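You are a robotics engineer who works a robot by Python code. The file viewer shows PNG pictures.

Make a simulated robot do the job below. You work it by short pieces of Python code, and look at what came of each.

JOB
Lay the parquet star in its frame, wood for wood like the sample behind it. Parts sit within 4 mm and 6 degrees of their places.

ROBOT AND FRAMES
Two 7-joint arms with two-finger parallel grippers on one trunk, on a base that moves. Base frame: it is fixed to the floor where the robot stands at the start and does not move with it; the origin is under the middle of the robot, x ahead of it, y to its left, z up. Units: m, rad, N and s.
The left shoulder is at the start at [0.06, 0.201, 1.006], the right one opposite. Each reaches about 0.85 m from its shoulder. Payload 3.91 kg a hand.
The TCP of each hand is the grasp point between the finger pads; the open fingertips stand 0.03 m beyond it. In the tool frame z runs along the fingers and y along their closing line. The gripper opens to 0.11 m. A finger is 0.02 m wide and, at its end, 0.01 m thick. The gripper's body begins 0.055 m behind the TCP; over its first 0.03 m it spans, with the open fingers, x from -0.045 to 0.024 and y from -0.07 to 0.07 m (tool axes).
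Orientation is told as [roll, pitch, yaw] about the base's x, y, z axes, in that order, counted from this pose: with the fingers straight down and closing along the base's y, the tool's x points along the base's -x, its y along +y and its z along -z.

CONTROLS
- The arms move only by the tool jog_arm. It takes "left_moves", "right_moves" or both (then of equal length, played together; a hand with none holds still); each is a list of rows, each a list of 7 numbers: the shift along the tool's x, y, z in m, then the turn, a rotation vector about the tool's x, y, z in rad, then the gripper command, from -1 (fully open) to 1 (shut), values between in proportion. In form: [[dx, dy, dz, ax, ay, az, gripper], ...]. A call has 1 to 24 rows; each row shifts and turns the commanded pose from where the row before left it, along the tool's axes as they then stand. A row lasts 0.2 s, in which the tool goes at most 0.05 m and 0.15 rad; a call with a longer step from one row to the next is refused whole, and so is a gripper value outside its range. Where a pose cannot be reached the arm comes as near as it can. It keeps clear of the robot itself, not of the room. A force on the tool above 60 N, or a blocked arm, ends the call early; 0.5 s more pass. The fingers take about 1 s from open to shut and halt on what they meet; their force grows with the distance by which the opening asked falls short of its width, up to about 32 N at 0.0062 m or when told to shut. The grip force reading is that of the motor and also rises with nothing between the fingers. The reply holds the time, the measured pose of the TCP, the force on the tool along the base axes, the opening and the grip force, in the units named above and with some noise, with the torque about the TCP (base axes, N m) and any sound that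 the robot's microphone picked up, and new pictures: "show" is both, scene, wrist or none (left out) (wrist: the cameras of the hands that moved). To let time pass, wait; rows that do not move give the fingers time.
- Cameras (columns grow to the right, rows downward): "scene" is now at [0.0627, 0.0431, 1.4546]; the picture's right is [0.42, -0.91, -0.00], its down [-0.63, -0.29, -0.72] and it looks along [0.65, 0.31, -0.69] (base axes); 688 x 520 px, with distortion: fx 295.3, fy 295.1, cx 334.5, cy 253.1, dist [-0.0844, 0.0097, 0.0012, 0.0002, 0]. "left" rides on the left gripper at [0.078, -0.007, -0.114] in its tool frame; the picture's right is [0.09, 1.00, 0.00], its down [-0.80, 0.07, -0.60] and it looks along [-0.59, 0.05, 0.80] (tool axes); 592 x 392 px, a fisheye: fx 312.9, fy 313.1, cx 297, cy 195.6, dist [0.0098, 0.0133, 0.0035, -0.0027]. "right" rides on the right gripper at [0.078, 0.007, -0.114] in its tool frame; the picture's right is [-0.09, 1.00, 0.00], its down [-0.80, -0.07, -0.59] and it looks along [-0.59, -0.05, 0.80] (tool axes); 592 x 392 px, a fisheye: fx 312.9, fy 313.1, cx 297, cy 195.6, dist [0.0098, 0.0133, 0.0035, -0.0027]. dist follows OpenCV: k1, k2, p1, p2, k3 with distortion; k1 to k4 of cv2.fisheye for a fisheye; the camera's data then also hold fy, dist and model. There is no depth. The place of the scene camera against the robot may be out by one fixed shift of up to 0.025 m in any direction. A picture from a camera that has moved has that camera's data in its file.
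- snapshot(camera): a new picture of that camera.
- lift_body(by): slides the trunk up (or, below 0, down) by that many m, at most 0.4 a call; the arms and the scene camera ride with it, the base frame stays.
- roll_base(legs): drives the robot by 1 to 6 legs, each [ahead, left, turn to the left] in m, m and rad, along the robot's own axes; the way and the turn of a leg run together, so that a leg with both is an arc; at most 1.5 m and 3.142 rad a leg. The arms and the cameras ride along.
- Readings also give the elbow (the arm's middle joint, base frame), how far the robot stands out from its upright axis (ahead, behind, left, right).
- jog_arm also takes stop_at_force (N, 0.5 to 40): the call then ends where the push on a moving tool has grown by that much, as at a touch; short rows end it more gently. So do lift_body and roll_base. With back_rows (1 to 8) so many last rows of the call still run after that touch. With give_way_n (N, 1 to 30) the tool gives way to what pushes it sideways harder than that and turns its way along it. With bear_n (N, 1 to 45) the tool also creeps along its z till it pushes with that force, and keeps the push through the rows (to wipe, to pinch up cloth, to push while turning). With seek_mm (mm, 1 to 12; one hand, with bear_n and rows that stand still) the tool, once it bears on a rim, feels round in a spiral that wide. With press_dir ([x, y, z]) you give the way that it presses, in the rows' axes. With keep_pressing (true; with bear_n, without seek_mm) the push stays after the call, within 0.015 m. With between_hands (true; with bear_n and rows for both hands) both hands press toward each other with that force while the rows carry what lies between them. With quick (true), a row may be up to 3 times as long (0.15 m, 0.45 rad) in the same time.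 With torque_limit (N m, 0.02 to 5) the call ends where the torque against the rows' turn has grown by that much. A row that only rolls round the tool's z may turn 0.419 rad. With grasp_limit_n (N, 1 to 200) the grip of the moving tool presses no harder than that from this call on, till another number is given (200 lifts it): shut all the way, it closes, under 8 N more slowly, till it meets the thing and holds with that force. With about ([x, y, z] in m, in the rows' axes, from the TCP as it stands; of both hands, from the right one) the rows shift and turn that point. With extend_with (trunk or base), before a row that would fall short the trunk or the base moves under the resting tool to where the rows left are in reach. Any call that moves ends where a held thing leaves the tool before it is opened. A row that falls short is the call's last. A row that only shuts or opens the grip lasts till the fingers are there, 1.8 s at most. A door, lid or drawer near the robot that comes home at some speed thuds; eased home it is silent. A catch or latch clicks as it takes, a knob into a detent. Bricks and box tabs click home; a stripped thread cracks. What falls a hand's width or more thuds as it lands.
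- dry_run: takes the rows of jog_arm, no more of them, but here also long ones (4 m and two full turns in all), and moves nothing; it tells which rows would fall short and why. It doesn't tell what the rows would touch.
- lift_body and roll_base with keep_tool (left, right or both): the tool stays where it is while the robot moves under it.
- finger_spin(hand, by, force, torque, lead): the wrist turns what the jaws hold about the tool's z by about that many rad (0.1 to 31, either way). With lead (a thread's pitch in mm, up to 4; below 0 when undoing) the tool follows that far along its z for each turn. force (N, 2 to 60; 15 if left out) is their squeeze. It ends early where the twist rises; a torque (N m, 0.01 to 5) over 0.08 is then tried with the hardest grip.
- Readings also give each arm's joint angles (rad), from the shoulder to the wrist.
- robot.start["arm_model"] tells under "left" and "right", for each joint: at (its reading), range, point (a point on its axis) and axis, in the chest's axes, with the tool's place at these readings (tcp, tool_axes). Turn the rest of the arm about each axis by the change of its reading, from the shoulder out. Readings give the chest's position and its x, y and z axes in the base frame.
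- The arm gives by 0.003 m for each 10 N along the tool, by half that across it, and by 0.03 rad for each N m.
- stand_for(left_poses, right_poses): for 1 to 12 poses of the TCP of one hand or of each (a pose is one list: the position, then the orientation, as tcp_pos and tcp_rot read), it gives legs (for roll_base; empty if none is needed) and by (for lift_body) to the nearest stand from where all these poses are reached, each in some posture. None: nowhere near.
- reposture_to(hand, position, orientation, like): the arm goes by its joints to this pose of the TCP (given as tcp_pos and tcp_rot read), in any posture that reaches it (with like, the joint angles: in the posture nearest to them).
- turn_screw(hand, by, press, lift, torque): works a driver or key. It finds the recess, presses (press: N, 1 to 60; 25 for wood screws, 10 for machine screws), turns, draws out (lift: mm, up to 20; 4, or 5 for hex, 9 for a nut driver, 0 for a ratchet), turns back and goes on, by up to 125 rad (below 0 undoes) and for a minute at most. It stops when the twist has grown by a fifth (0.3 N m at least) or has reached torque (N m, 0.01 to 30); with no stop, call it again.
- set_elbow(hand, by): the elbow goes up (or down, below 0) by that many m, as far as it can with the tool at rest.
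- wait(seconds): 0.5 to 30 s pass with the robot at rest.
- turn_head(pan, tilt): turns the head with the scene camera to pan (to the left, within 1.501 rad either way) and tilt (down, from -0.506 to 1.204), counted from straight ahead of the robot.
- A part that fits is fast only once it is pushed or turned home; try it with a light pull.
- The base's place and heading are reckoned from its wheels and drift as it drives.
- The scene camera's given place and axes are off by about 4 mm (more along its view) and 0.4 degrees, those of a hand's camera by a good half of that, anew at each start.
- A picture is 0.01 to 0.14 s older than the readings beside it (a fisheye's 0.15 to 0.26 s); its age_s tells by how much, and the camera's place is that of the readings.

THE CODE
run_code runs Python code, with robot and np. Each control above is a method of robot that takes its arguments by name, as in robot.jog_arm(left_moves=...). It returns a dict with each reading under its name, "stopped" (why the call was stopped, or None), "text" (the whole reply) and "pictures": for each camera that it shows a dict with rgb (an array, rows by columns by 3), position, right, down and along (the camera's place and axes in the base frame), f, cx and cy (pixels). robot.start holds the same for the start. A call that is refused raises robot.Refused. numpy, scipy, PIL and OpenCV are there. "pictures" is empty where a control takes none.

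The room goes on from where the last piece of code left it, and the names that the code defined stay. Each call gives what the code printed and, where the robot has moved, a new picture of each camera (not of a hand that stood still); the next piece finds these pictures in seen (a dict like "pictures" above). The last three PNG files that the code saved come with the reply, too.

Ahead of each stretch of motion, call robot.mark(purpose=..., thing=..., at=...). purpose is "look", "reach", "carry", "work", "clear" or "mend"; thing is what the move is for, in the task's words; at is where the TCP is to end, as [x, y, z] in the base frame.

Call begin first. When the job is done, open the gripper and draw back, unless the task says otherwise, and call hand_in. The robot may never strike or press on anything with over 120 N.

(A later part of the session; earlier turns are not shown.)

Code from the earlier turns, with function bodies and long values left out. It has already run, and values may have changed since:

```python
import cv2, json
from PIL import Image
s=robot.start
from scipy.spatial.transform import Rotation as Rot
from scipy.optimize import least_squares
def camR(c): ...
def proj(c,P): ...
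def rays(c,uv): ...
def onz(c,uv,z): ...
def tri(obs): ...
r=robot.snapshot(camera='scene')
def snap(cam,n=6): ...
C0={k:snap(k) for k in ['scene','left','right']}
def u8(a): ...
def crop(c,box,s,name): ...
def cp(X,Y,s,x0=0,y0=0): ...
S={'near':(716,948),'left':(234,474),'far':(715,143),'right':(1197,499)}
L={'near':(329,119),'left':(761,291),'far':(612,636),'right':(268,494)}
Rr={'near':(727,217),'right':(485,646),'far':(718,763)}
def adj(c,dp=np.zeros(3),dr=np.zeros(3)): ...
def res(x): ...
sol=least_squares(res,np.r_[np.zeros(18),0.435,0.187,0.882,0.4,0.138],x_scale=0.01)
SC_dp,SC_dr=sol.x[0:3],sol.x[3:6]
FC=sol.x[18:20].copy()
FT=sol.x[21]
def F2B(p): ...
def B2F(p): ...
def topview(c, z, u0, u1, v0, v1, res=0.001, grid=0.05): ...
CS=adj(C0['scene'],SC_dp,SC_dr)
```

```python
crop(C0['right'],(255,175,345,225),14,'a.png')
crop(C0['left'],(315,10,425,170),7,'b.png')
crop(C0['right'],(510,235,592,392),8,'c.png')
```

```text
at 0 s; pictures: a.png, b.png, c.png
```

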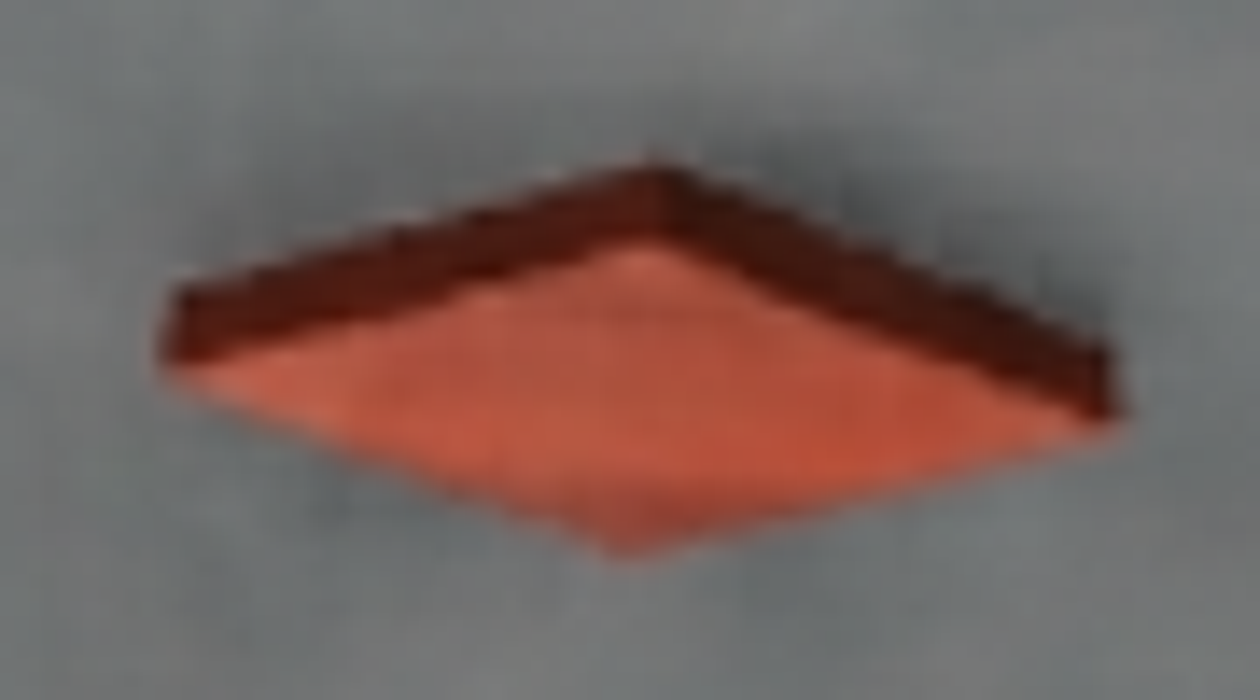

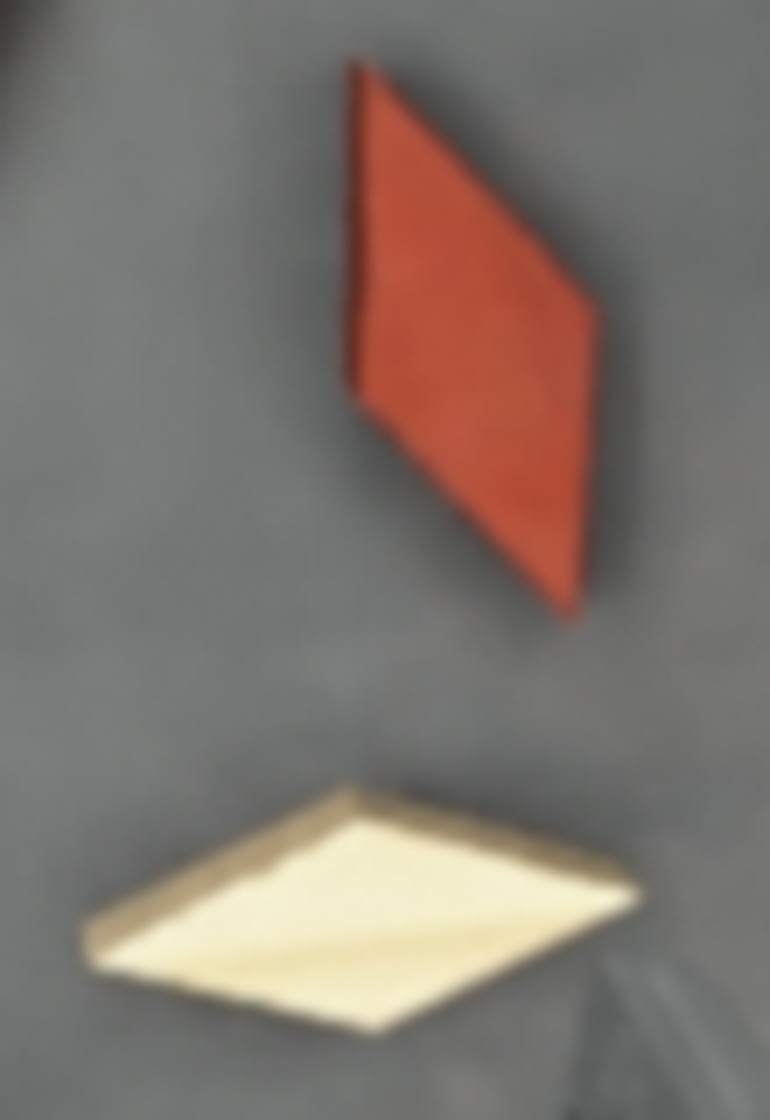

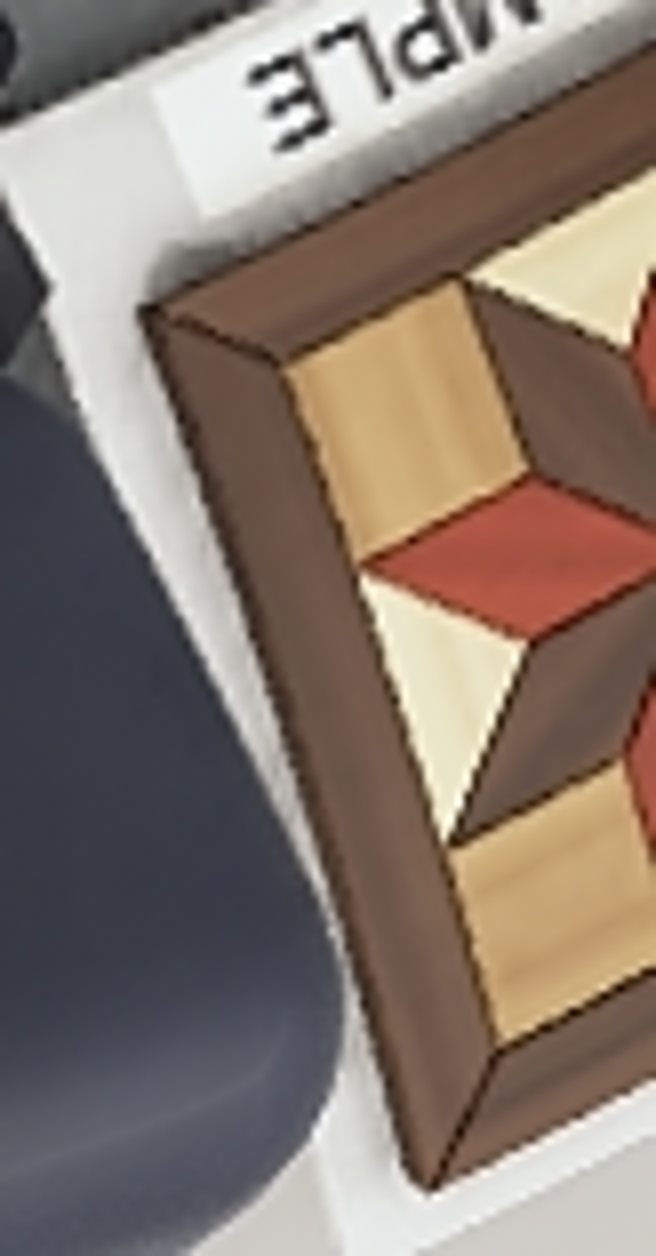

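```python
from scipy.ndimage import map_coordinates, gaussian_filter
def R2(t): return np.array([[np.cos(t),-np.sin(t)],[np.sin(t),np.cos(t)]])
DIM={'D':[0.057],'S':[0.057],'T':[0.056],'B':[0.250,0.028]}
def shape(k,d=None):
    d=DIM[k] if d is None else d
    a=d[0]
    if k=='D': c,s=a*np.cos(np.pi/8),a*np.sin(np.pi/8);return np.array([[c,0],[0,s],[-c,0],[0,-s]])
    if k=='S': return a/2*np.array([[1,1],[-1,1],[-1,-1],[1,-1.]])
    if k=='T': h=a/2**.5;return np.array([[-h,-h/2],[h,-h/2],[0,h/2]])
    if k=='B': w=d[1];return np.array([[-a/2,-w/2],[a/2,-w/2],[a/2-w,w/2],[-a/2+w,w/2]])
def poly(k,p,d=None): return shape(k,d)@R2(p[2]).T+np.array(p[:2])
def tv(X,Y): return F2B([(450-0.8*Y)/1000,(650-0.8*X)/1000])
def initpose(k,pts):
    P=np.array([tv(*p) for p in pts]);sh=shape(k);best=None
    for rev in (1,-1):
        for r in range(len(P)):
            Q=np.roll(P[::rev],r,0);a=sh-sh.mean(0);b=Q-Q.mean(0)
            th=np.arctan2((a[:,0]*b[:,1]-a[:,1]*b[:,0]).sum(),(a*b).sum())
            t=Q.mean(0)-R2(th)@sh.mean(0);e=np.abs(a@R2(th).T-b).sum()
            if best is None or e<best[0]-1e-9:best=(e,np.r_[t,th])
    return best[1]
raw={'xD1':('D',[(105,393),(172,373),(243,420),(180,435)]),'xD2':('D',[(436,428),(503,410),(566,455),(498,470)]),
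'S1':('S',[(120,520),(166,468),(222,515),(178,565)]),'B1':('B',[(277,350),(285,660),(320,628),(313,383)]),
'R1':('D',[(440,500),(472,565),(455,625),(421,563)]),'W1':('D',[(126,628),(175,680),(170,745),(122,693)]),
'xT':('T',[(423,668),(386,720),(440,765)]),'T1':('T',[(550,626),(506,678),(563,722)]),
'B2':('B',[(248,305),(560,318),(530,281),(282,272)]),'T2':('T',[(588,285),(688,275),(644,330)]),
'T3':('T',[(1030,95),(1100,32),(1097,103)]),'T4':('T',[(1115,165),(1075,228),(1135,262)]),
'W2':('D',[(1238,123),(1281,185),(1271,252),(1230,195)]),'W3':('D',[(1377,86),(1435,130),(1445,197),(1388,152)]),
'W4':('D',[(1486,286),(1523,348),(1506,415),(1470,355)]),'S4':('S',[(1268,312),(1333,338),(1305,405),(1240,378)]),
'B3':('B',[(1113,390),(1125,700),(1088,670),(1080,428)]),'B4':('B',[(1426,247),(1426,560),(1391,530),(1391,288)]),
'R3':('D',[(1197,467),(1268,478),(1308,535),(1238,527)]),'R4':('D',[(1348,635),(1418,645),(1458,703),(1388,692)]),
'S2':('S',[(372,190),(443,197),(449,127),(378,120)]),'S3':('S',[(489,233),(560,236),(562,164),(491,161)]),
'R2':('D',[(228,160),(228,88),(280,38),(280,110)])}
PC={n:{'k':k,'p':initpose(k,pts)} for n,(k,pts) in raw.items()}
def prism_segs(P,zt,zb,cam,bottom=True):
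    segs=[];n=len(P)
    for i in range(n):
        a,b=P[i],P[(i+1)%n]
        segs.append((np.r_[a,zt],np.r_[b,zt]))
        if bottom: segs.append((np.r_[a,zb],np.r_[b,zb]))
    return segs
def prism_vis(P,zt,zb,c,minpx=3.0):
    # which of prism_segs are usable
    v=[];n=len(P)
    for i in range(n):
        a,b=P[i],P[(i+1)%n];m=(a+b)/2;e=b-a;nr=np.array([e[1],-e[0]])
        face=nr@(c['position'][:2]-m)>0
        q=proj(c,[np.r_[m,zt],np.r_[m,zb],np.r_[m+e*0.01,zt]]);t=q[2]-q[0];t/=np.linalg.norm(t)
        w=abs(np.cross(t,q[1]-q[0]))
        if not face: v+=[True,False]
        elif w>minpx: v+=[True,True]
        else: v+=[False,False]
    return v
def findedge(img,q,nrm,rng,tang=1):
    ts=np.arange(-rng-1,rng+1.01,0.25)
    tg=np.stack([-nrm[:,1],nrm[:,0]],1);prof=0
    offs=np.arange(-tang,tang+1)
    for o in offs:
        X=q[:,None,:]+ts[None,:,None]*nrm[:,None,:]+o*tg[:,None,:]
        prof=prof+np.stack([map_coordinates(img[...,ch],[X[...,1],X[...,0]],order=3,mode='nearest',prefilter=False) for ch in range(3)],-1)
    prof/=len(offs)
    g=np.linalg.norm(prof[:,4:]-prof[:,:-4],axis=2);tt=ts[2:-2]
    out=np.full(len(q),np.nan);st=np.zeros(len(q))
    for i in range(len(q)):
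        gi=g[i];pk=[j for j in range(1,len(gi)-1) if gi[j]>=gi[j-1] and gi[j]>gi[j+1]]
        if not pk: continue
        j=max(pk,key=lambda j:gi[j]*np.exp(-0.5*(tt[j]/(0.7*rng))**2))
        den=gi[j-1]-2*gi[j]+gi[j+1]
        out[i]=tt[j]+0.25*0.5*(gi[j-1]-gi[j+1])/den;st[i]=gi[j]
    return out,st
def seg_pts(c,seg,fr):
    a,b=seg;X=a+fr[:,None]*(b-a);q=proj(c,X);t=proj(c,X+(b-a)*1e-3)-q;t/=np.linalg.norm(t,axis=1)[:,None]
    return q,np.stack([t[:,1],-t[:,0]],1)
def measure(c,segs,vis,rng,step=3,marg=3,minst=5,mask=None):
    M=[];H,W=c['rgb'].shape[:2]
    for i,(sg,v) in enumerate(zip(segs,vis)):
        if v is False or v is None: continue
        e=proj(c,np.array(sg));Lp=np.linalg.norm(e[1]-e[0])
        if Lp<2*marg+2: continue
        n=int(min(60,max(2,(Lp-2*marg)/step)));fr=np.linspace(marg/Lp,1-marg/Lp,n)
        q,nr=seg_pts(c,sg,fr)
        ok=(q[:,0]>4)&(q[:,0]<W-5)&(q[:,1]>4)&(q[:,1]<H-5)
        if mask is not None: ok&=~mask[np.clip(q[:,1].astype(int),0,H-1),np.clip(q[:,0].astype(int),0,W-1)]
        if callable(v): ok&=v(sg[0]+fr[:,None]*(sg[1]-sg[0]))
        if not ok.any(): continue
        fr,q,nr=fr[ok],q[ok],nr[ok]
        d,st=findedge(c['rgb'],q,nr,rng);ok=~np.isnan(d)&(st>minst)
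        if ok.any(): M.append((i,fr[ok],q[ok]+d[ok,None]*nr[ok],nr[ok],st[ok]))
    return M
def resid(c,segs,M):
    if not M: return np.zeros(0)
    X=np.concatenate([segs[i][0]+fr[:,None]*(segs[i][1]-segs[i][0]) for i,fr,q,nr,st in M])
    return ((proj(c,X)-np.concatenate([m[2] for m in M]))*np.concatenate([m[3] for m in M])).sum(1)
def draw(c,segs,box=None,s=4,name='a.png',M=None,col=(0,255,0)):
    H,W=c['rgb'].shape[:2];x0,y0,x1,y1=box or (0,0,W,H)
    im=np.array(Image.fromarray(u8(c['rgb'][y0:y1,x0:x1])).resize(((x1-x0)*s,(y1-y0)*s),Image.BICUBIC))
    for sg in segs:
        cc=sg[2] if len(sg)>2 else col
        q=(proj(c,sg[0]+np.linspace(0,1,12)[:,None]*(sg[1]-sg[0]))-[x0,y0]+0.5)*s-0.5
        cv2.polylines(im,[np.round(q*16).astype(np.int32)],False,cc,1,cv2.LINE_AA,4)
    for m in (M or []):
        for q in m[2]:
            p=(q-[x0,y0]+0.5)*s-0.5;cv2.circle(im,(int(round(p[0])),int(round(p[1]))),1,(255,0,255),-1)
    if name: Image.fromarray(im).save(name)
    return im
# occlusion masks for the start pictures
def pmask(shape_,polys):
    m=np.zeros(shape_,np.uint8)
    for p in polys: cv2.fillPoly(m,[np.array(p,np.int32)],1)
    return m>0
MK0={'scene':pmask((520,688),[[(160,100),(270,180),(280,255),(262,258),(252,222),(222,214),(222,240),(205,238),(190,205),(160,200)],[(0,330),(80,338),(200,390),(200,520),(0,520)]]),
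'left':pmask((392,592),[[(60,392),(60,250),(75,215),(135,150),(168,125),(193,125),(195,165),(162,222),(400,232),(388,170),(398,142),(415,143),(450,175),(486,235),(510,290),(540,392)]]),
'right':pmask((392,592),[[(60,392),(90,250),(160,150),(200,145),(206,185),(185,240),(430,224),(398,165),(402,128),(420,130),(455,158),(485,216),(505,217),(520,270),(556,350),(545,392)]])}
ZT,ZB=0.880,0.868
names=[n for n in PC]
def unpack(x):
    cams={'scene':adj(C0['scene'],x[0:3],x[3:6]),'left':adj(C0['left'],x[6:9],x[9:12]),'right':adj(C0['right'],x[12:15],x[15:18])}
    zt,zb=x[18:20];dim={'D':[x[20]],'S':[x[21]],'T':[x[22]],'B':[x[23],x[24]]}
    return cams,zt,zb,dim,{n:x[25+3*i:28+3*i] for i,n in enumerate(names)}
x=np.r_[sol.x[:18],ZT,ZB,0.057,0.057,0.056,0.25,0.028,np.concatenate([PC[n]['p'] for n in names])]
x00=x.copy()
import time;t0=time.time()
for rng in (2.5,2,1.5):
    cams,zt,zb,dim,ps=unpack(x);MM={}
    for cn,c in cams.items():
        for n in names:
            P=poly(PC[n]['k'],ps[n],dim[PC[n]['k']])
            q=proj(c,np.r_[ps[n][:2],zt])[0]
            if cn=='left' and B2F(ps[n][:2])[1]<-0.3: continue
            M=measure(c,prism_segs(P,zt,zb,c),prism_vis(P,zt,zb,c,2.5),rng,mask=MK0[cn])
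            if M: MM[cn,n]=M
    def f(x):
        cams,zt,zb,dim,ps=unpack(x);o=[]
        for (cn,n),M in MM.items():
            o.append(resid(cams[cn],prism_segs(poly(PC[n]['k'],ps[n],dim[PC[n]['k']]),zt,zb,None),M)/0.5)
        o+=[x[0:3]/0.015,x[3:6]/0.005,x[6:9]/0.002,x[9:12]/0.003,x[12:15]/0.002,x[15:18]/0.003,(x[25:]-x00[25:])/np.tile([0.01,0.01,0.2],len(names))]
        return np.concatenate(o)
    so=least_squares(f,x,loss='soft_l1',x_scale=0.01,max_nfev=8);x=so.x
    print(np.round(x[:25],4),np.std(so.fun),time.time()-t0)
X0=x.copy()
cams,zt,zb,dim,ps=unpack(x)
for n in names: print(n,np.round(B2F(ps[n][:2])*1000,1),round(np.degrees(ps[n][2]-FT),1))
for cn,nm,box,s_ in (('scene','a.png',(80,190,610,390),3),('left','b.png',(0,0,592,270),3)):
    draw(cams[cn],sum([[sg for sg in prism_segs(poly(PC[n]['k'],ps[n],dim[PC[n]['k']]),zt,zb,None,False)] for n in names],[]),box,s_,nm)
```

```text
[-4.600e-03  5.900e-03 -1.680e-02 -6.000e-04  1.000e-03 -2.200e-03
 -3.000e-04 -1.700e-03 -5.000e-04  3.000e-04  6.000e-04  8.000e-04
 -7.000e-04  1.500e-03  5.000e-04  3.600e-03 -2.500e-03  1.100e-03
  8.816e-01  8.670e-01  5.650e-02  5.680e-02  5.740e-02  2.503e-01
  2.890e-02] 1.6294721035988513 5.026987552642822
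[-2.700e-03  6.800e-03 -1.460e-02 -2.700e-03  4.900e-03 -3.700e-03
  6.000e-04 -1.000e-03 -6.000e-04 -2.200e-03  3.400e-03 -1.400e-03
 -1.300e-03  1.900e-03  9.000e-04  8.000e-04 -2.600e-03 -1.000e-04
  8.808e-01  8.658e-01  5.620e-02  5.690e-02  5.820e-02  2.510e-01
  2.920e-02] 0.7657770516519861 11.50960898399353
[-1.400e-03  3.100e-03 -1.380e-02 -4.000e-04  8.100e-03 -3.000e-04
  3.000e-04 -1.400e-03 -3.000e-04 -1.700e-03  5.900e-03  1.000e-04
 -3.000e-04  9.000e-04  5.000e-04  1.000e-03 -8.000e-04  2.000e-04
  8.789e-01  8.639e-01  5.630e-02  5.730e-02  5.830e-02  2.539e-01
  2.940e-02] 0.598917687293059 20.587978839874268
xD1 [130.8 514.5] 82.4
xD2 [ 94.7 244. ] 81.7
S1 [ 36.3 517.1] 138.7
B1 [ 48.4 413.5] -178.8
R1 [  0.3 293.7] 7.8
W1 [-102.7  536.1] 20.2
xT [-127.4  326. ] 10.7
T1 [-92.3 225.9] 5.4
B2 [215.5 327.9] -92.7
T2 [205.3 138.6] 94.5
T3 [ 380.2 -214.5] 132.8
T4 [ 274.5 -230.6] 11.8
W2 [ 300.8 -353.6] 17.0
W3 [ 336.6 -478.6] 33.7
W4 [ 170.6 -548.8] 11.0
S4 [ 162.  -379.9] 68.2
B3 [  13.8 -233.1] 2.9
B4 [ 127.  -479.5] 0.5
R3 [  49.5 -355.3] 58.9
R4 [ -84.4 -476.4] 57.8
S2 [325.2 321.8] 83.6
S3 [290.3 229.6] 86.8
R2 [370.1 447.1] -203.8
at 0 s; pictures: a.png, b.png
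```

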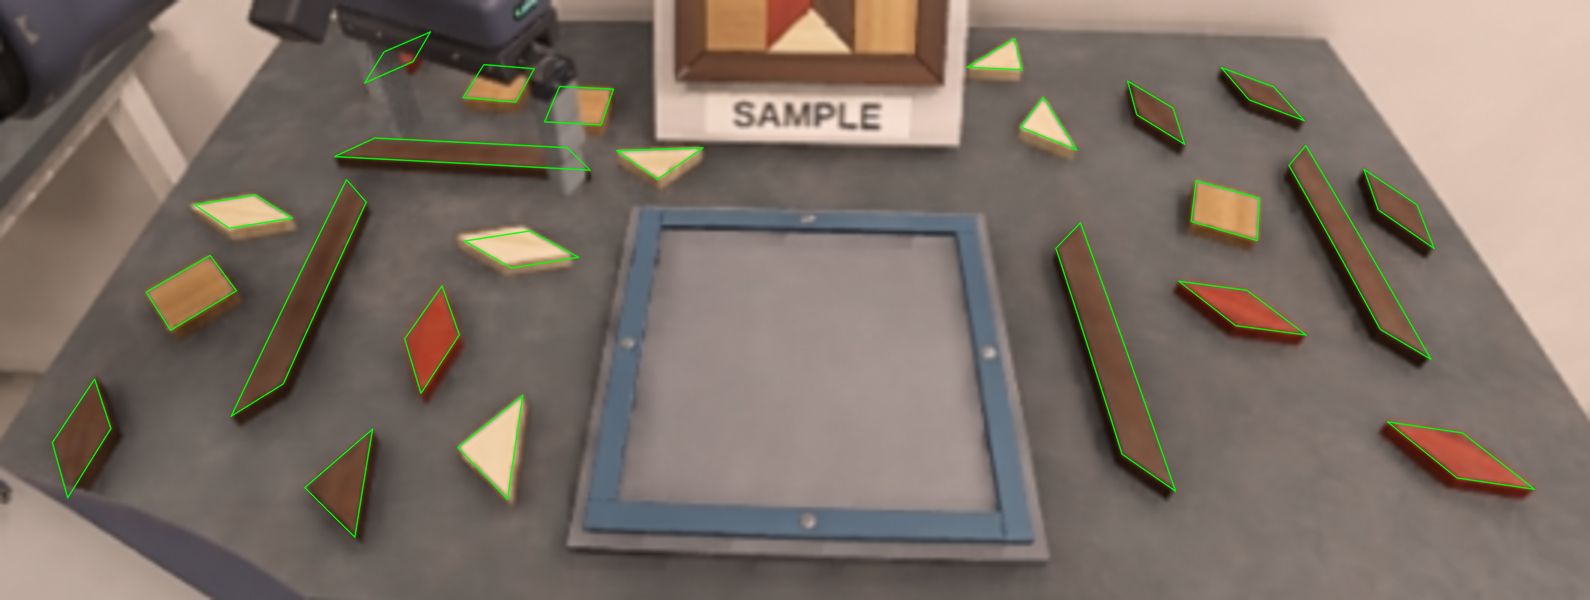

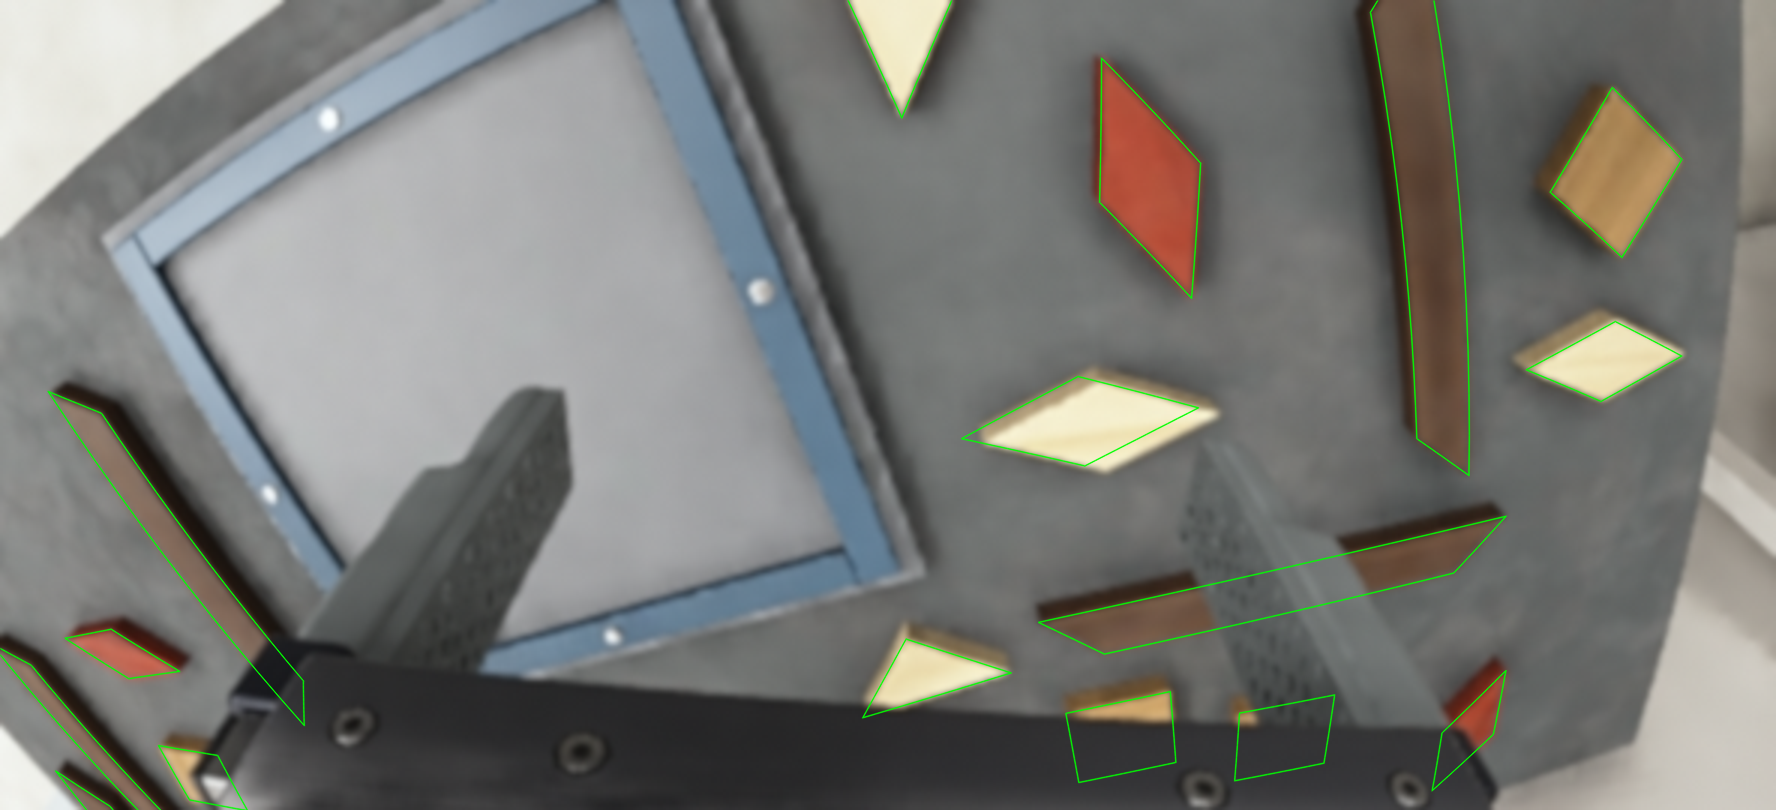

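```python
RD=np.diag([-1.,1,-1])
def rpy2R(rpy): return Rot.from_euler('xyz',rpy).as_matrix()@RD
ims=[]
for h in ('left','right'):
    c=C0[h];Rt=rpy2R(s[h+'_tcp_rot']);pt=np.array(s[h+'_tcp_pos'])
    print(h,s[h+'_tcp_pos'],s[h+'_tcp_rot'],np.round(Rt.T@(c['position']-pt),4),np.round(camR(c)@Rt,4))
    segs=[]
    for sg in (1,-1):
        y=0.055*sg
        pts=[(0.01,y,0),(0.01,y,0.03),(-0.01,y,0.03),(-0.01,y,0)]
        segs+=[(pt+Rt@pts[i],pt+Rt@pts[i+1]) for i in range(3)]
        segs+=[(pt+Rt@(0.01,y,0.03),pt+Rt@(0.01,y+0.01*sg,0.03))]
    ims.append(np.hstack([draw(c,segs,(130,110,220,230),8,None),draw(c,segs,(380,110,470,230),8,None)]))
Image.fromarray(ims[0]).save('a.png');Image.fromarray(ims[1]).save('b.png')
def pose6(uv,z,yaw): return list(np.round(np.r_[F2B(np.array(uv)/1000),z,0,0,yaw+FT],4))
print(robot.stand_for(left_poses=[pose6((370,447),0.905,0),pose6((325,322),0.905,0),pose6((-85,85),0.92,0)])['text'])
print(robot.stand_for(right_poses=[pose6((380,-214),0.905,-0.8),pose6((337,-479),0.905,0.2),pose6((-85,-85),0.92,0)])['text'])
print(robot.stand_for(right_poses=[pose6((380,-214),0.905,-0.8),pose6((337,-479),0.905,0.2)],left_poses=[pose6((370,447),0.905,0)])['text'])
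```

```text
left [0.3378, 0.3625, 1.1229] [0.0, 0.002, 0.001] [ 0.0769 -0.0062 -0.1145] [[ 8.850e-02  9.961e-01  2.000e-04]
 [-8.003e-01  7.130e-02 -5.954e-01]
 [-5.931e-01  5.250e-02  8.034e-01]]
right [0.3346, -0.2715, 1.1374] [-0.002, 0.0, -0.001] [ 0.0786  0.0078 -0.1142] [[-0.086   0.9963 -0.001 ]
 [-0.8025 -0.0699 -0.5926]
 [-0.5904 -0.0502  0.8055]]
legs: [[0.15, 0.3, 0.0]]
by: -0.1
legs: [[0.3, -0.075, 0.0], [0.0, 0.0, 1.047]]
by: -0.1
legs: None
by: None
at 0 s; pictures: scene, a.png, b.png
```

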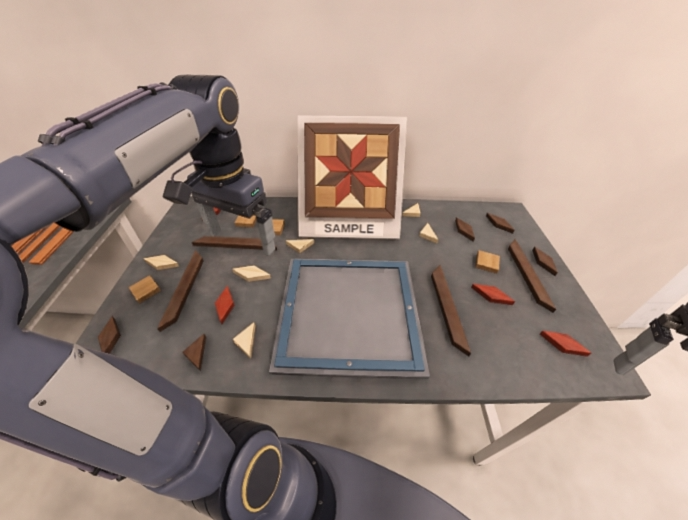

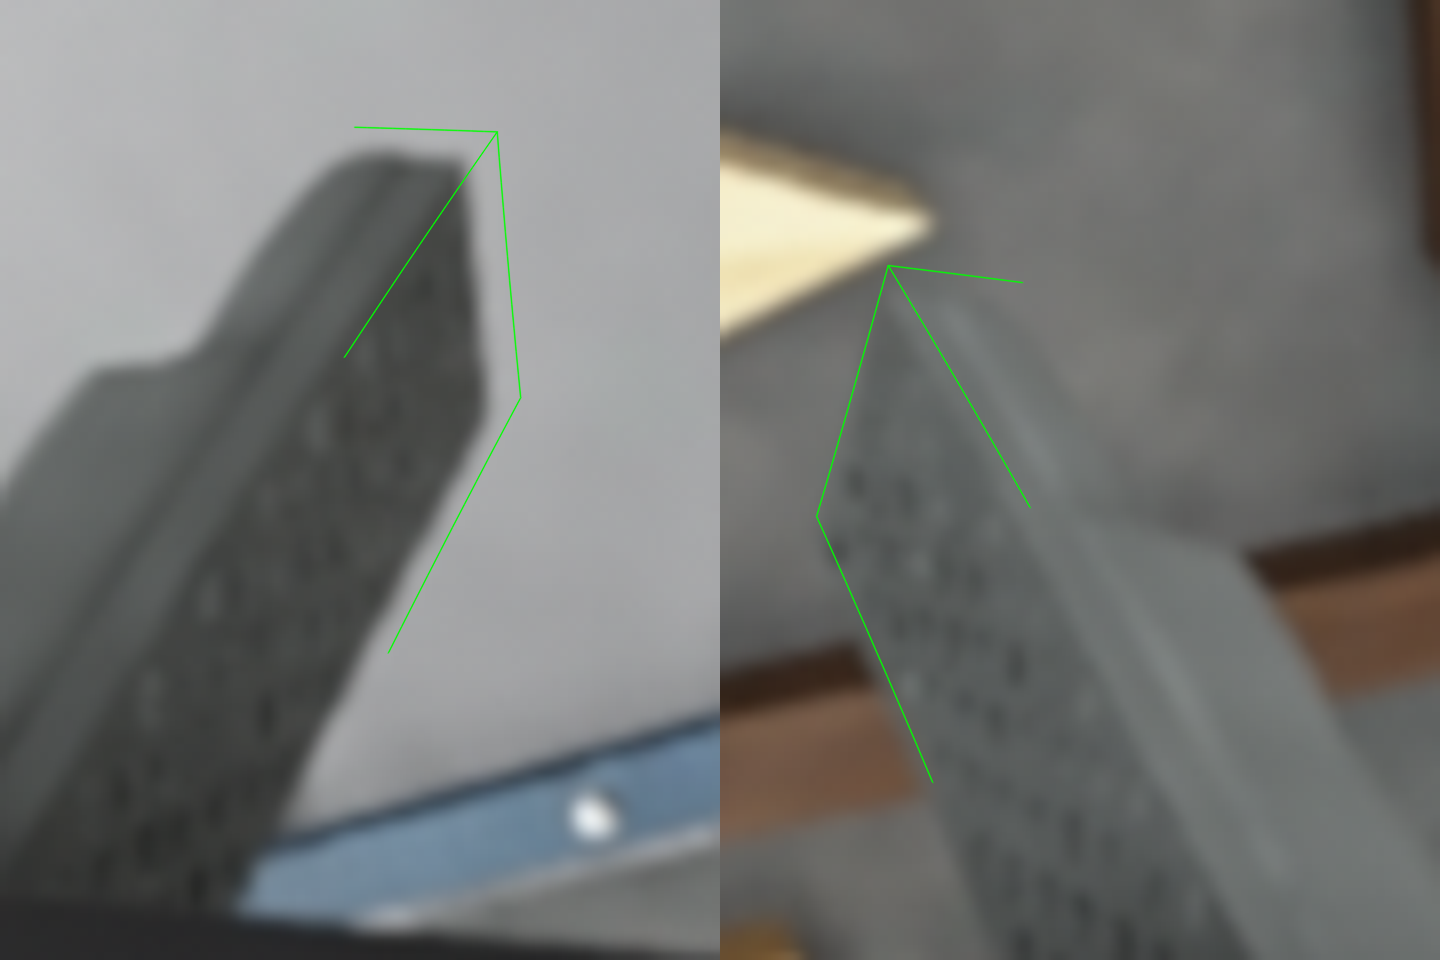

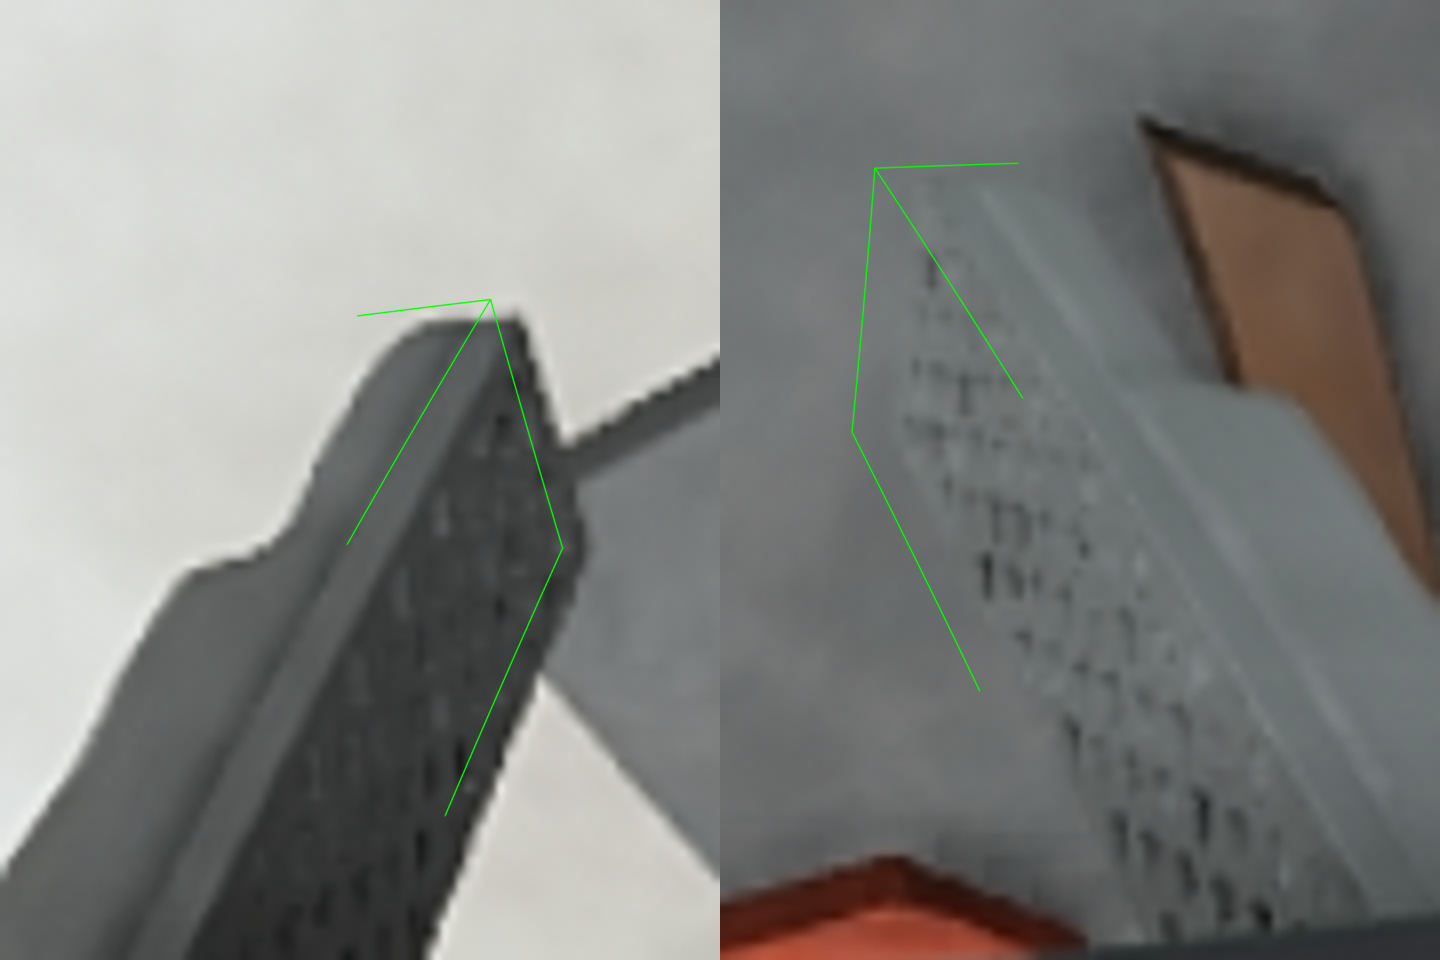

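```python
def ortho(R):
    u,_,vt=np.linalg.svd(R);return u@vt
MOUNT={}
for h,sg in (('left',1),('right',-1)):
    al=np.array([-0.5918,0.0513*sg,0.8045]);al/=np.linalg.norm(al);rt=np.cross([0,0,-1.],al);rt*=np.sign(rt[1])/np.linalg.norm(rt)
    MOUNT[h]=[np.array([0.078,-0.007*sg,-0.114]),np.stack([rt,np.cross(al,rt),al])]
def toolpose(c,h):
    Rt=camR(c).T@MOUNT[h][1];return c['position']-Rt@MOUNT[h][0],Rt
def yawof(Rt): return Rot.from_matrix(Rt@RD).as_euler('xyz')
def camadj(c,d):
    # d: shift and turn in the camera's own axes
    R=camR(c);c=dict(c);c['position']=c['position']+R.T@d[:3];R=Rot.from_rotvec(d[3:6]).as_matrix().T@R
    c['right'],c['down'],c['along']=R;return c
def solid(P,zt,zb,R=None,t=None):
    n=len(P);V=np.r_[np.c_[P,np.full(n,zt)],np.c_[P,np.full(n,zb)]]
    if R is not None: V=V@R.T+t
    return V
def planes(V):
    n=len(V)//2;c=V.mean(0);A=[];b=[]
    for f in [(0,1,2),(n,n+1,n+2)]+[(i,(i+1)%n,n+i) for i in range(n)]:
        nr=np.cross(V[f[1]]-V[f[0]],V[f[2]]-V[f[0]]);nr/=np.linalg.norm(nr)
        if nr@(c-V[f[0]])>0:nr=-nr
        A.append(nr);b.append(nr@V[f[0]])
    return np.array(A),np.array(b)
def segsof(V):
    n=len(V)//2
    return [(V[i],V[(i+1)%n]) for i in range(n)]+[(V[n+i],V[n+(i+1)%n]) for i in range(n)]
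def cast(c,uv,PL):
    r=rays(c,uv);o=c['position'];best=np.full(len(r),9.);ids=np.full(len(r),-1)
    for k,(A,b) in enumerate(PL):
        den=r@A.T;num=b-A@o
        with np.errstate(all='ignore'): t=num/den
        tin=np.where(den<0,t,-np.inf);tout=np.where(den>0,t,np.inf).min(1);f=tin.argmax(1);ti=tin.max(1)
        hit=(ti<tout)&(ti>0)&(ti<best);best[hit]=ti[hit];ids[hit]=k*16+f[hit]
    return ids,best
def rect(x0,x1,y0,y1): return np.array([[x1,y1],[x0,y1],[x0,y0],[x1,y0]],float)
def fingers(pt,Rt,op,m=0.002):
    o=[]
    for sg in (1,-1):
        y=op/2
        a,b=sorted([sg*(y-m),sg*(y+0.011+m)]);o.append(solid(rect(-0.01-m,0.01+m,a,b),-0.005,0.03+m/2,Rt,pt))
        a,b=sorted([sg*(y-m),sg*(y+0.017+m)]);o.append(solid(rect(-0.011-m,0.011+m,a,b),-0.07,0.005,Rt,pt))
    return o
BODY={'left':pmask((392,592),[[(0,392),(0,300),(60,290),(70,215),(95,207),(300,224),(490,235),(520,290),(592,330),(592,392)]]),
      'right':pmask((392,592),[[(0,392),(0,330),(85,290),(100,238),(300,230),(490,214),(512,215),(525,270),(592,330),(592,392)]])}
def lin(img): return 255*(np.clip(img,0,255)/255)**2.2
def frame_solids(fp,fd):
    # fp: x,y,theta ; fd: inner half, outer half, rim z, floor z
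    hi,ho,zr,zf=fd;o=[]
    for k in range(4):
        P=np.array([[hi,-hi],[ho,-ho],[ho,ho],[hi,hi]])@R2(fp[2]+k*np.pi/2).T+fp[:2]
        o.append(solid(P,zr,zf))
    return o
def measure2(c,sols,targets,occ,rng,body=None,clear=3.,step=4,minst=4,edges=None,gam=True):
    # sols: list of vertex arrays; targets: indices to be measured; occ: robot solids
    PL=[planes(V) for V in sols+occ];ns=len(sols);H,W=c['rgb'].shape[:2];out={}
    key='lin' if gam else 'rgb'
    if key not in c: c['lin']=lin(c['rgb'])
    for k in targets:
        M=[];V=sols[k];n=len(V)//2
        for i,sg in enumerate(segsof(V)):
            if edges and k in edges and i not in edges[k]: continue
            X=sg[0]+np.linspace(0,1,9)[:,None]*(sg[1]-sg[0])
            if (((X-c['position'])@c['along'])<0.01).all(): continue
            e=proj(c,X);Lp=np.linalg.norm(np.diff(e,axis=0),axis=1).sum()
            if Lp<10: continue
            fr=np.linspace(3/Lp,1-3/Lp,int(min(120,max(2,(Lp-6)/step))))
            q,nr=seg_pts(c,sg,fr);ok=(q[:,0]>6)&(q[:,0]<W-7)&(q[:,1]>6)&(q[:,1]<H-7)
            if body is not None: ok&=~body[np.clip(q[:,1].astype(int),0,H-1),np.clip(q[:,0].astype(int),0,W-1)]
            if not ok.any(): continue
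            fr,q,nr=fr[ok],q[ok],nr[ok];offs=np.array([-clear,-clear*.6,-0.3,0.3,clear*.6,clear])
            ids,dep=cast(c,(q[:,None]+offs[None,:,None]*nr[:,None]).reshape(-1,2),PL);ids=ids.reshape(-1,6);dep=dep.reshape(-1,6)
            d0=np.linalg.norm(sg[0]+fr[:,None]*(sg[1]-sg[0])-c['position'],axis=1)
            own=[k*16+(0 if i<n else 1),k*16+2+i%n]
            ok=(ids[:,0]==ids[:,1])&(ids[:,1]==ids[:,2])&(ids[:,3]==ids[:,4])&(ids[:,4]==ids[:,5])&(ids[:,2]!=ids[:,3])&(ids.max(1)<ns*16)
            ok&=(np.isin(ids[:,2],own)|np.isin(ids[:,3],own))&(dep[:,2:4].min(1)>d0-0.003)
            if not ok.any(): continue
            fr,q,nr=fr[ok],q[ok],nr[ok]
            d,st=findedge(c['rgb'],q,nr,rng);ok=~np.isnan(d)&(st>minst)
            if not ok.any(): continue
            fr,q,nr,st=fr[ok],q[ok]+d[ok,None]*nr[ok],nr[ok],st[ok]
            if gam:
                d,_=findedge(c['lin'],q,nr,1.0);ok=~np.isnan(d)
                if not ok.any(): continue
                fr,q,nr,st=fr[ok],q[ok]+d[ok,None]*nr[ok],nr[ok],st[ok]
            M.append((i,fr,q,nr,st))
        if M: out[k]=M
    return out
# size of cream and red diamonds with and without linearising
c=cams['left']
ps['xD2']=ps['xD2']+np.r_[R2(FT)@[0,0.008],0]
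for gam in (False,True):
    for n in ('xD2','xD1','R1','S1','T2'):
        k=PC[n]['k'];y=np.r_[ps[n],0.057]
        for rng in (3,2,1.5):
            mk=lambda y:solid(poly(k,y[:3],[y[3]]),zt,zb)
            M=measure2(c,[mk(y)],[0],[],rng,BODY['left'],clear=2,step=2,gam=gam)[0]
            so=least_squares(lambda y:resid(c,segsof(mk(y)),M),y,loss='soft_l1',f_scale=0.4,x_scale=0.01);y=so.x
        print(gam,n,round(y[3]*1000,2),round(so.fun.std(),2),[m[0] for m in M])
for n in names: PC[n]['p']=ps[n].copy()
for gam in (False,True):
    y=np.r_[FC,FT,0.129,0.147,0.881,0.876]
    for rng in (3,2,1.5):
        MM={cn:measure2(cams[cn],frame_solids(y[:3],y[3:]),range(4),[],rng,MK0[cn],clear=1.5,edges={k:[1,3,7] for k in range(4)},gam=gam) for cn in cams}
        def f(y):
            fs=frame_solids(y[:3],y[3:]);return np.concatenate([resid(cams[cn],segsof(fs[k]),M) for cn in MM for k,M in MM[cn].items()])
        so=least_squares(f,y,loss='soft_l1',f_scale=0.4,x_scale=0.01);y=so.x
    print(gam,np.round(y,4),so.fun.std())
FR0=y.copy()
```

```text
False xD2 57.4 0.43 [0, 1, 2, 3, 4, 5]
False xD1 57.82 0.2 [1, 2, 3, 5]
False R1 55.94 0.17 [0, 1, 2, 3, 6]
False S1 57.28 0.16 [0, 2, 3, 4]
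False T2 58.12 0.4 [0, 1, 2, 4, 5]
True xD2 56.39 0.46 [0, 1, 2, 3, 4, 5]
True xD1 56.39 0.17 [1, 2, 3, 5]
True R1 54.93 0.26 [0, 1, 2, 3, 6]
True S1 56.71 0.36 [0, 2, 3, 4]
True T2 56.26 0.64 [0, 1, 2, 4, 5]
False [0.4345 0.1867 0.407  0.1279 0.1471 0.8819 0.8744] 0.5320202428524806
True [0.4344 0.1867 0.4067 0.1279 0.1471 0.8821 0.8737] 0.46125741128206343
at 0 s; pictures: none, as the robot has not moved
```

```python
def wrap(a): return (a+np.pi)%(2*np.pi)-np.pi
def Ryaw(y): return Rot.from_euler('z',y).as_matrix()@RD
def gval(op): return float(np.clip(1-2*op/0.11,-1,1))
CMD={};GRIP={'left':-1.,'right':-1.};LAST={'r':s};LOG=[]
for h in ('left','right'): CMD[h]=toolpose(C0[h],h)
def mkrows(p0,R0,poses,grips):
    rows=[]
    for (p,R),g in zip(poses,grips):
        rows.append([float(v) for v in np.r_[R0.T@(p-p0),Rot.from_matrix(R0.T@R).as_rotvec(),g]]);p0,R0=p,R
    return rows
def curve(p0,R0,p1,yaw1,up0=0.,up1=0.,vmax=0.045,wmax=0.145,rot=(0.,1.),nmin=2,via=None,R1=None):
    # smooth path with a rise at both ends; the yaw is turned within the share rot of the way
    p1=np.array(p1,float);e0=yawof(R0);yaw0=e0[2];dy=yaw1-yaw0
    ctrl=[p0,p0+[0,0,up0],p0+[0,0,up0]]+([np.array(v,float) for v in via] if via is not None else [])+[p1+[0,0,up1],p1+[0,0,up1],p1]
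    from scipy.special import comb
    tt=np.linspace(0,1,400);n=len(ctrl)-1
    B=np.stack([comb(n,i)*tt**i*(1-tt)**(n-i) for i in range(n+1)],1)@np.array(ctrl)
    sl=np.r_[0,np.cumsum(np.linalg.norm(np.diff(B,axis=0),axis=1))];Ltot=max(sl[-1],1e-9)
    fr=np.clip((sl/Ltot-rot[0])/(rot[1]-rot[0]),0,1) if sl[-1]>1e-6 else tt
    cost=np.r_[0,np.cumsum(np.maximum(np.diff(sl)/vmax,np.abs(np.diff(fr)*dy)/wmax)+1e-9)]
    T=cost[-1]
    if T>3: N=int(np.ceil(T+1.0));w=np.r_[0.5,np.ones(N-2),0.5]
    else: N=max(nmin,int(np.ceil(T)));w=np.ones(N)
    cs=np.cumsum(w)/w.sum()*T;out=[]
    e1=np.zeros(2) if R1 is None else np.array(R1)
    for c_ in cs:
        p=np.array([np.interp(c_,cost,B[:,i]) for i in range(3)]);f=np.interp(c_,cost,fr);g=c_/T
        out.append((p,rpy2R([e0[0]*(1-g)+e1[0]*g,e0[1]*(1-g)+e1[1]*g,yaw0+dy*f])))
    return out
def play(h,poses,grips,**kw):
    if np.isscalar(grips): grips=[grips]*len(poses)
    r=None
    nch=int(np.ceil(len(poses)/24));sz=int(np.ceil(len(poses)/nch))
    for i in range(0,len(poses),sz):
        rows=mkrows(*CMD[h],poses[i:i+sz],grips[i:i+sz])
        r=robot.jog_arm(**{h+'_moves':rows},**kw);LAST['r']=r
        CMD[h]=poses[i:i+sz][-1];GRIP[h]=grips[i:i+sz][-1]
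        if r['stopped']: print('STOPPED:',r['stopped']);break
    return r
def dry(h,poses):
    idx=np.unique(np.linspace(0,len(poses)-1,min(len(poses),24)).round().astype(int))
    return robot.dry_run(**{h+'_moves':mkrows(*CMD[h],[poses[i] for i in idx],[GRIP[h]]*len(idx))})
def look(h,n=3):
    c=snap(h,n);r=LAST['r'];c['h']=h;c['op']=r[h+'_opening'];c['read']=(np.array(r[h+'_tcp_pos']),rpy2R(r[h+'_tcp_rot']))
    c['tool']=toolpose(c,h);c['cmd']=CMD[h];LOG.append(c)
    p,R=c['tool']
    print(h,'t',r['time_s'],'pose',np.round(p,4),np.round(yawof(R),4),'| -cmd mm',np.round((p-CMD[h][0])*1e3,2),np.round(Rot.from_matrix(R@CMD[h][1].T).as_rotvec()*1e3,1),'| read-pose',np.round((c['read'][0]-p)*1e3,1),'op',c['op'],'F',r[h+'_ft_force'],'grip',r[h+'_gripper_force'])
    return c
p=PC['B1']['p'];yaw=wrap(p[2]+np.pi)
path=curve(*CMD['left'],[p[0],p[1],1.01],yaw,0,0.03)
print(len(path),yaw,dry('left',path))
robot.mark(purpose='reach',thing='left border strip',at=[float(p[0]),float(p[1]),0.904])
r=play('left',path,gval(0.055));print(r['text'])
c=look('left')
```

```text
7 0.4235892884313479 {'stopped': None, 'text': 'every row is in reach', 'every row is in reach': '', 'pictures': {}}
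time_s: 1.9
left_tcp_pos: [0.3163, 0.5894, 1.0082]
left_tcp_rot: [0.002, -0.002, 0.421]
left_ft_force: [0.6, 0.3, -0.4]
left_wrist_torque: [0.01, -0.02, 0.0]
left_opening: 0.0554
left_gripper_force: 0.1
left_joint angles: [0.552, 0.241, -0.387, 1.347, -0.126, 1.29, -0.48]
left_elbow: [0.1293, 0.3548, 1.3001]
right_tcp_pos: [0.335, -0.2712, 1.1376]
right_tcp_rot: [-0.002, 0.001, -0.001]
right_ft_force: [0.5, 0.2, 0.9]
right_wrist_torque: [0.02, 0.02, 0.01]
right_opening: 0.11
right_gripper_force: 0.1
right_joint angles: [-0.227, -0.099, -0.042, 1.658, -0.349, 1.648, 0.169]
right_elbow: [0.0246, -0.3237, 1.3173]
left joints allow a turn about the tool's z of: [2.618, -4.189]
trunk travel left (down, up): [-0.45, 0.14]
robot x, y, heading: [-0.0034, 0.0016, -0.001]
stands out: [0.38, 0.287, 0.65, 0.39]
chest position: [0.0002, 0.0012, 1.0057]
chest axes: [[1.0, 0.0, -0.001], [0.0, 1.0, -0.0005], [0.001, 0.0005, 1.0]]
head pan, tilt: [0.438, 0.768]
left t 1.9 pose [0.3165 0.5896 1.0086] [ 0.0026 -0.001   0.4218] | -cmd mm [-1.49  1.42 -1.4 ] [ 2.8  0.1 -1.7] | read-pose [-0.2 -0.2 -0.4] op 0.0554 F [0.6, 0.3, -0.4] grip 0.1
at 2 s; pictures: scene, left
```

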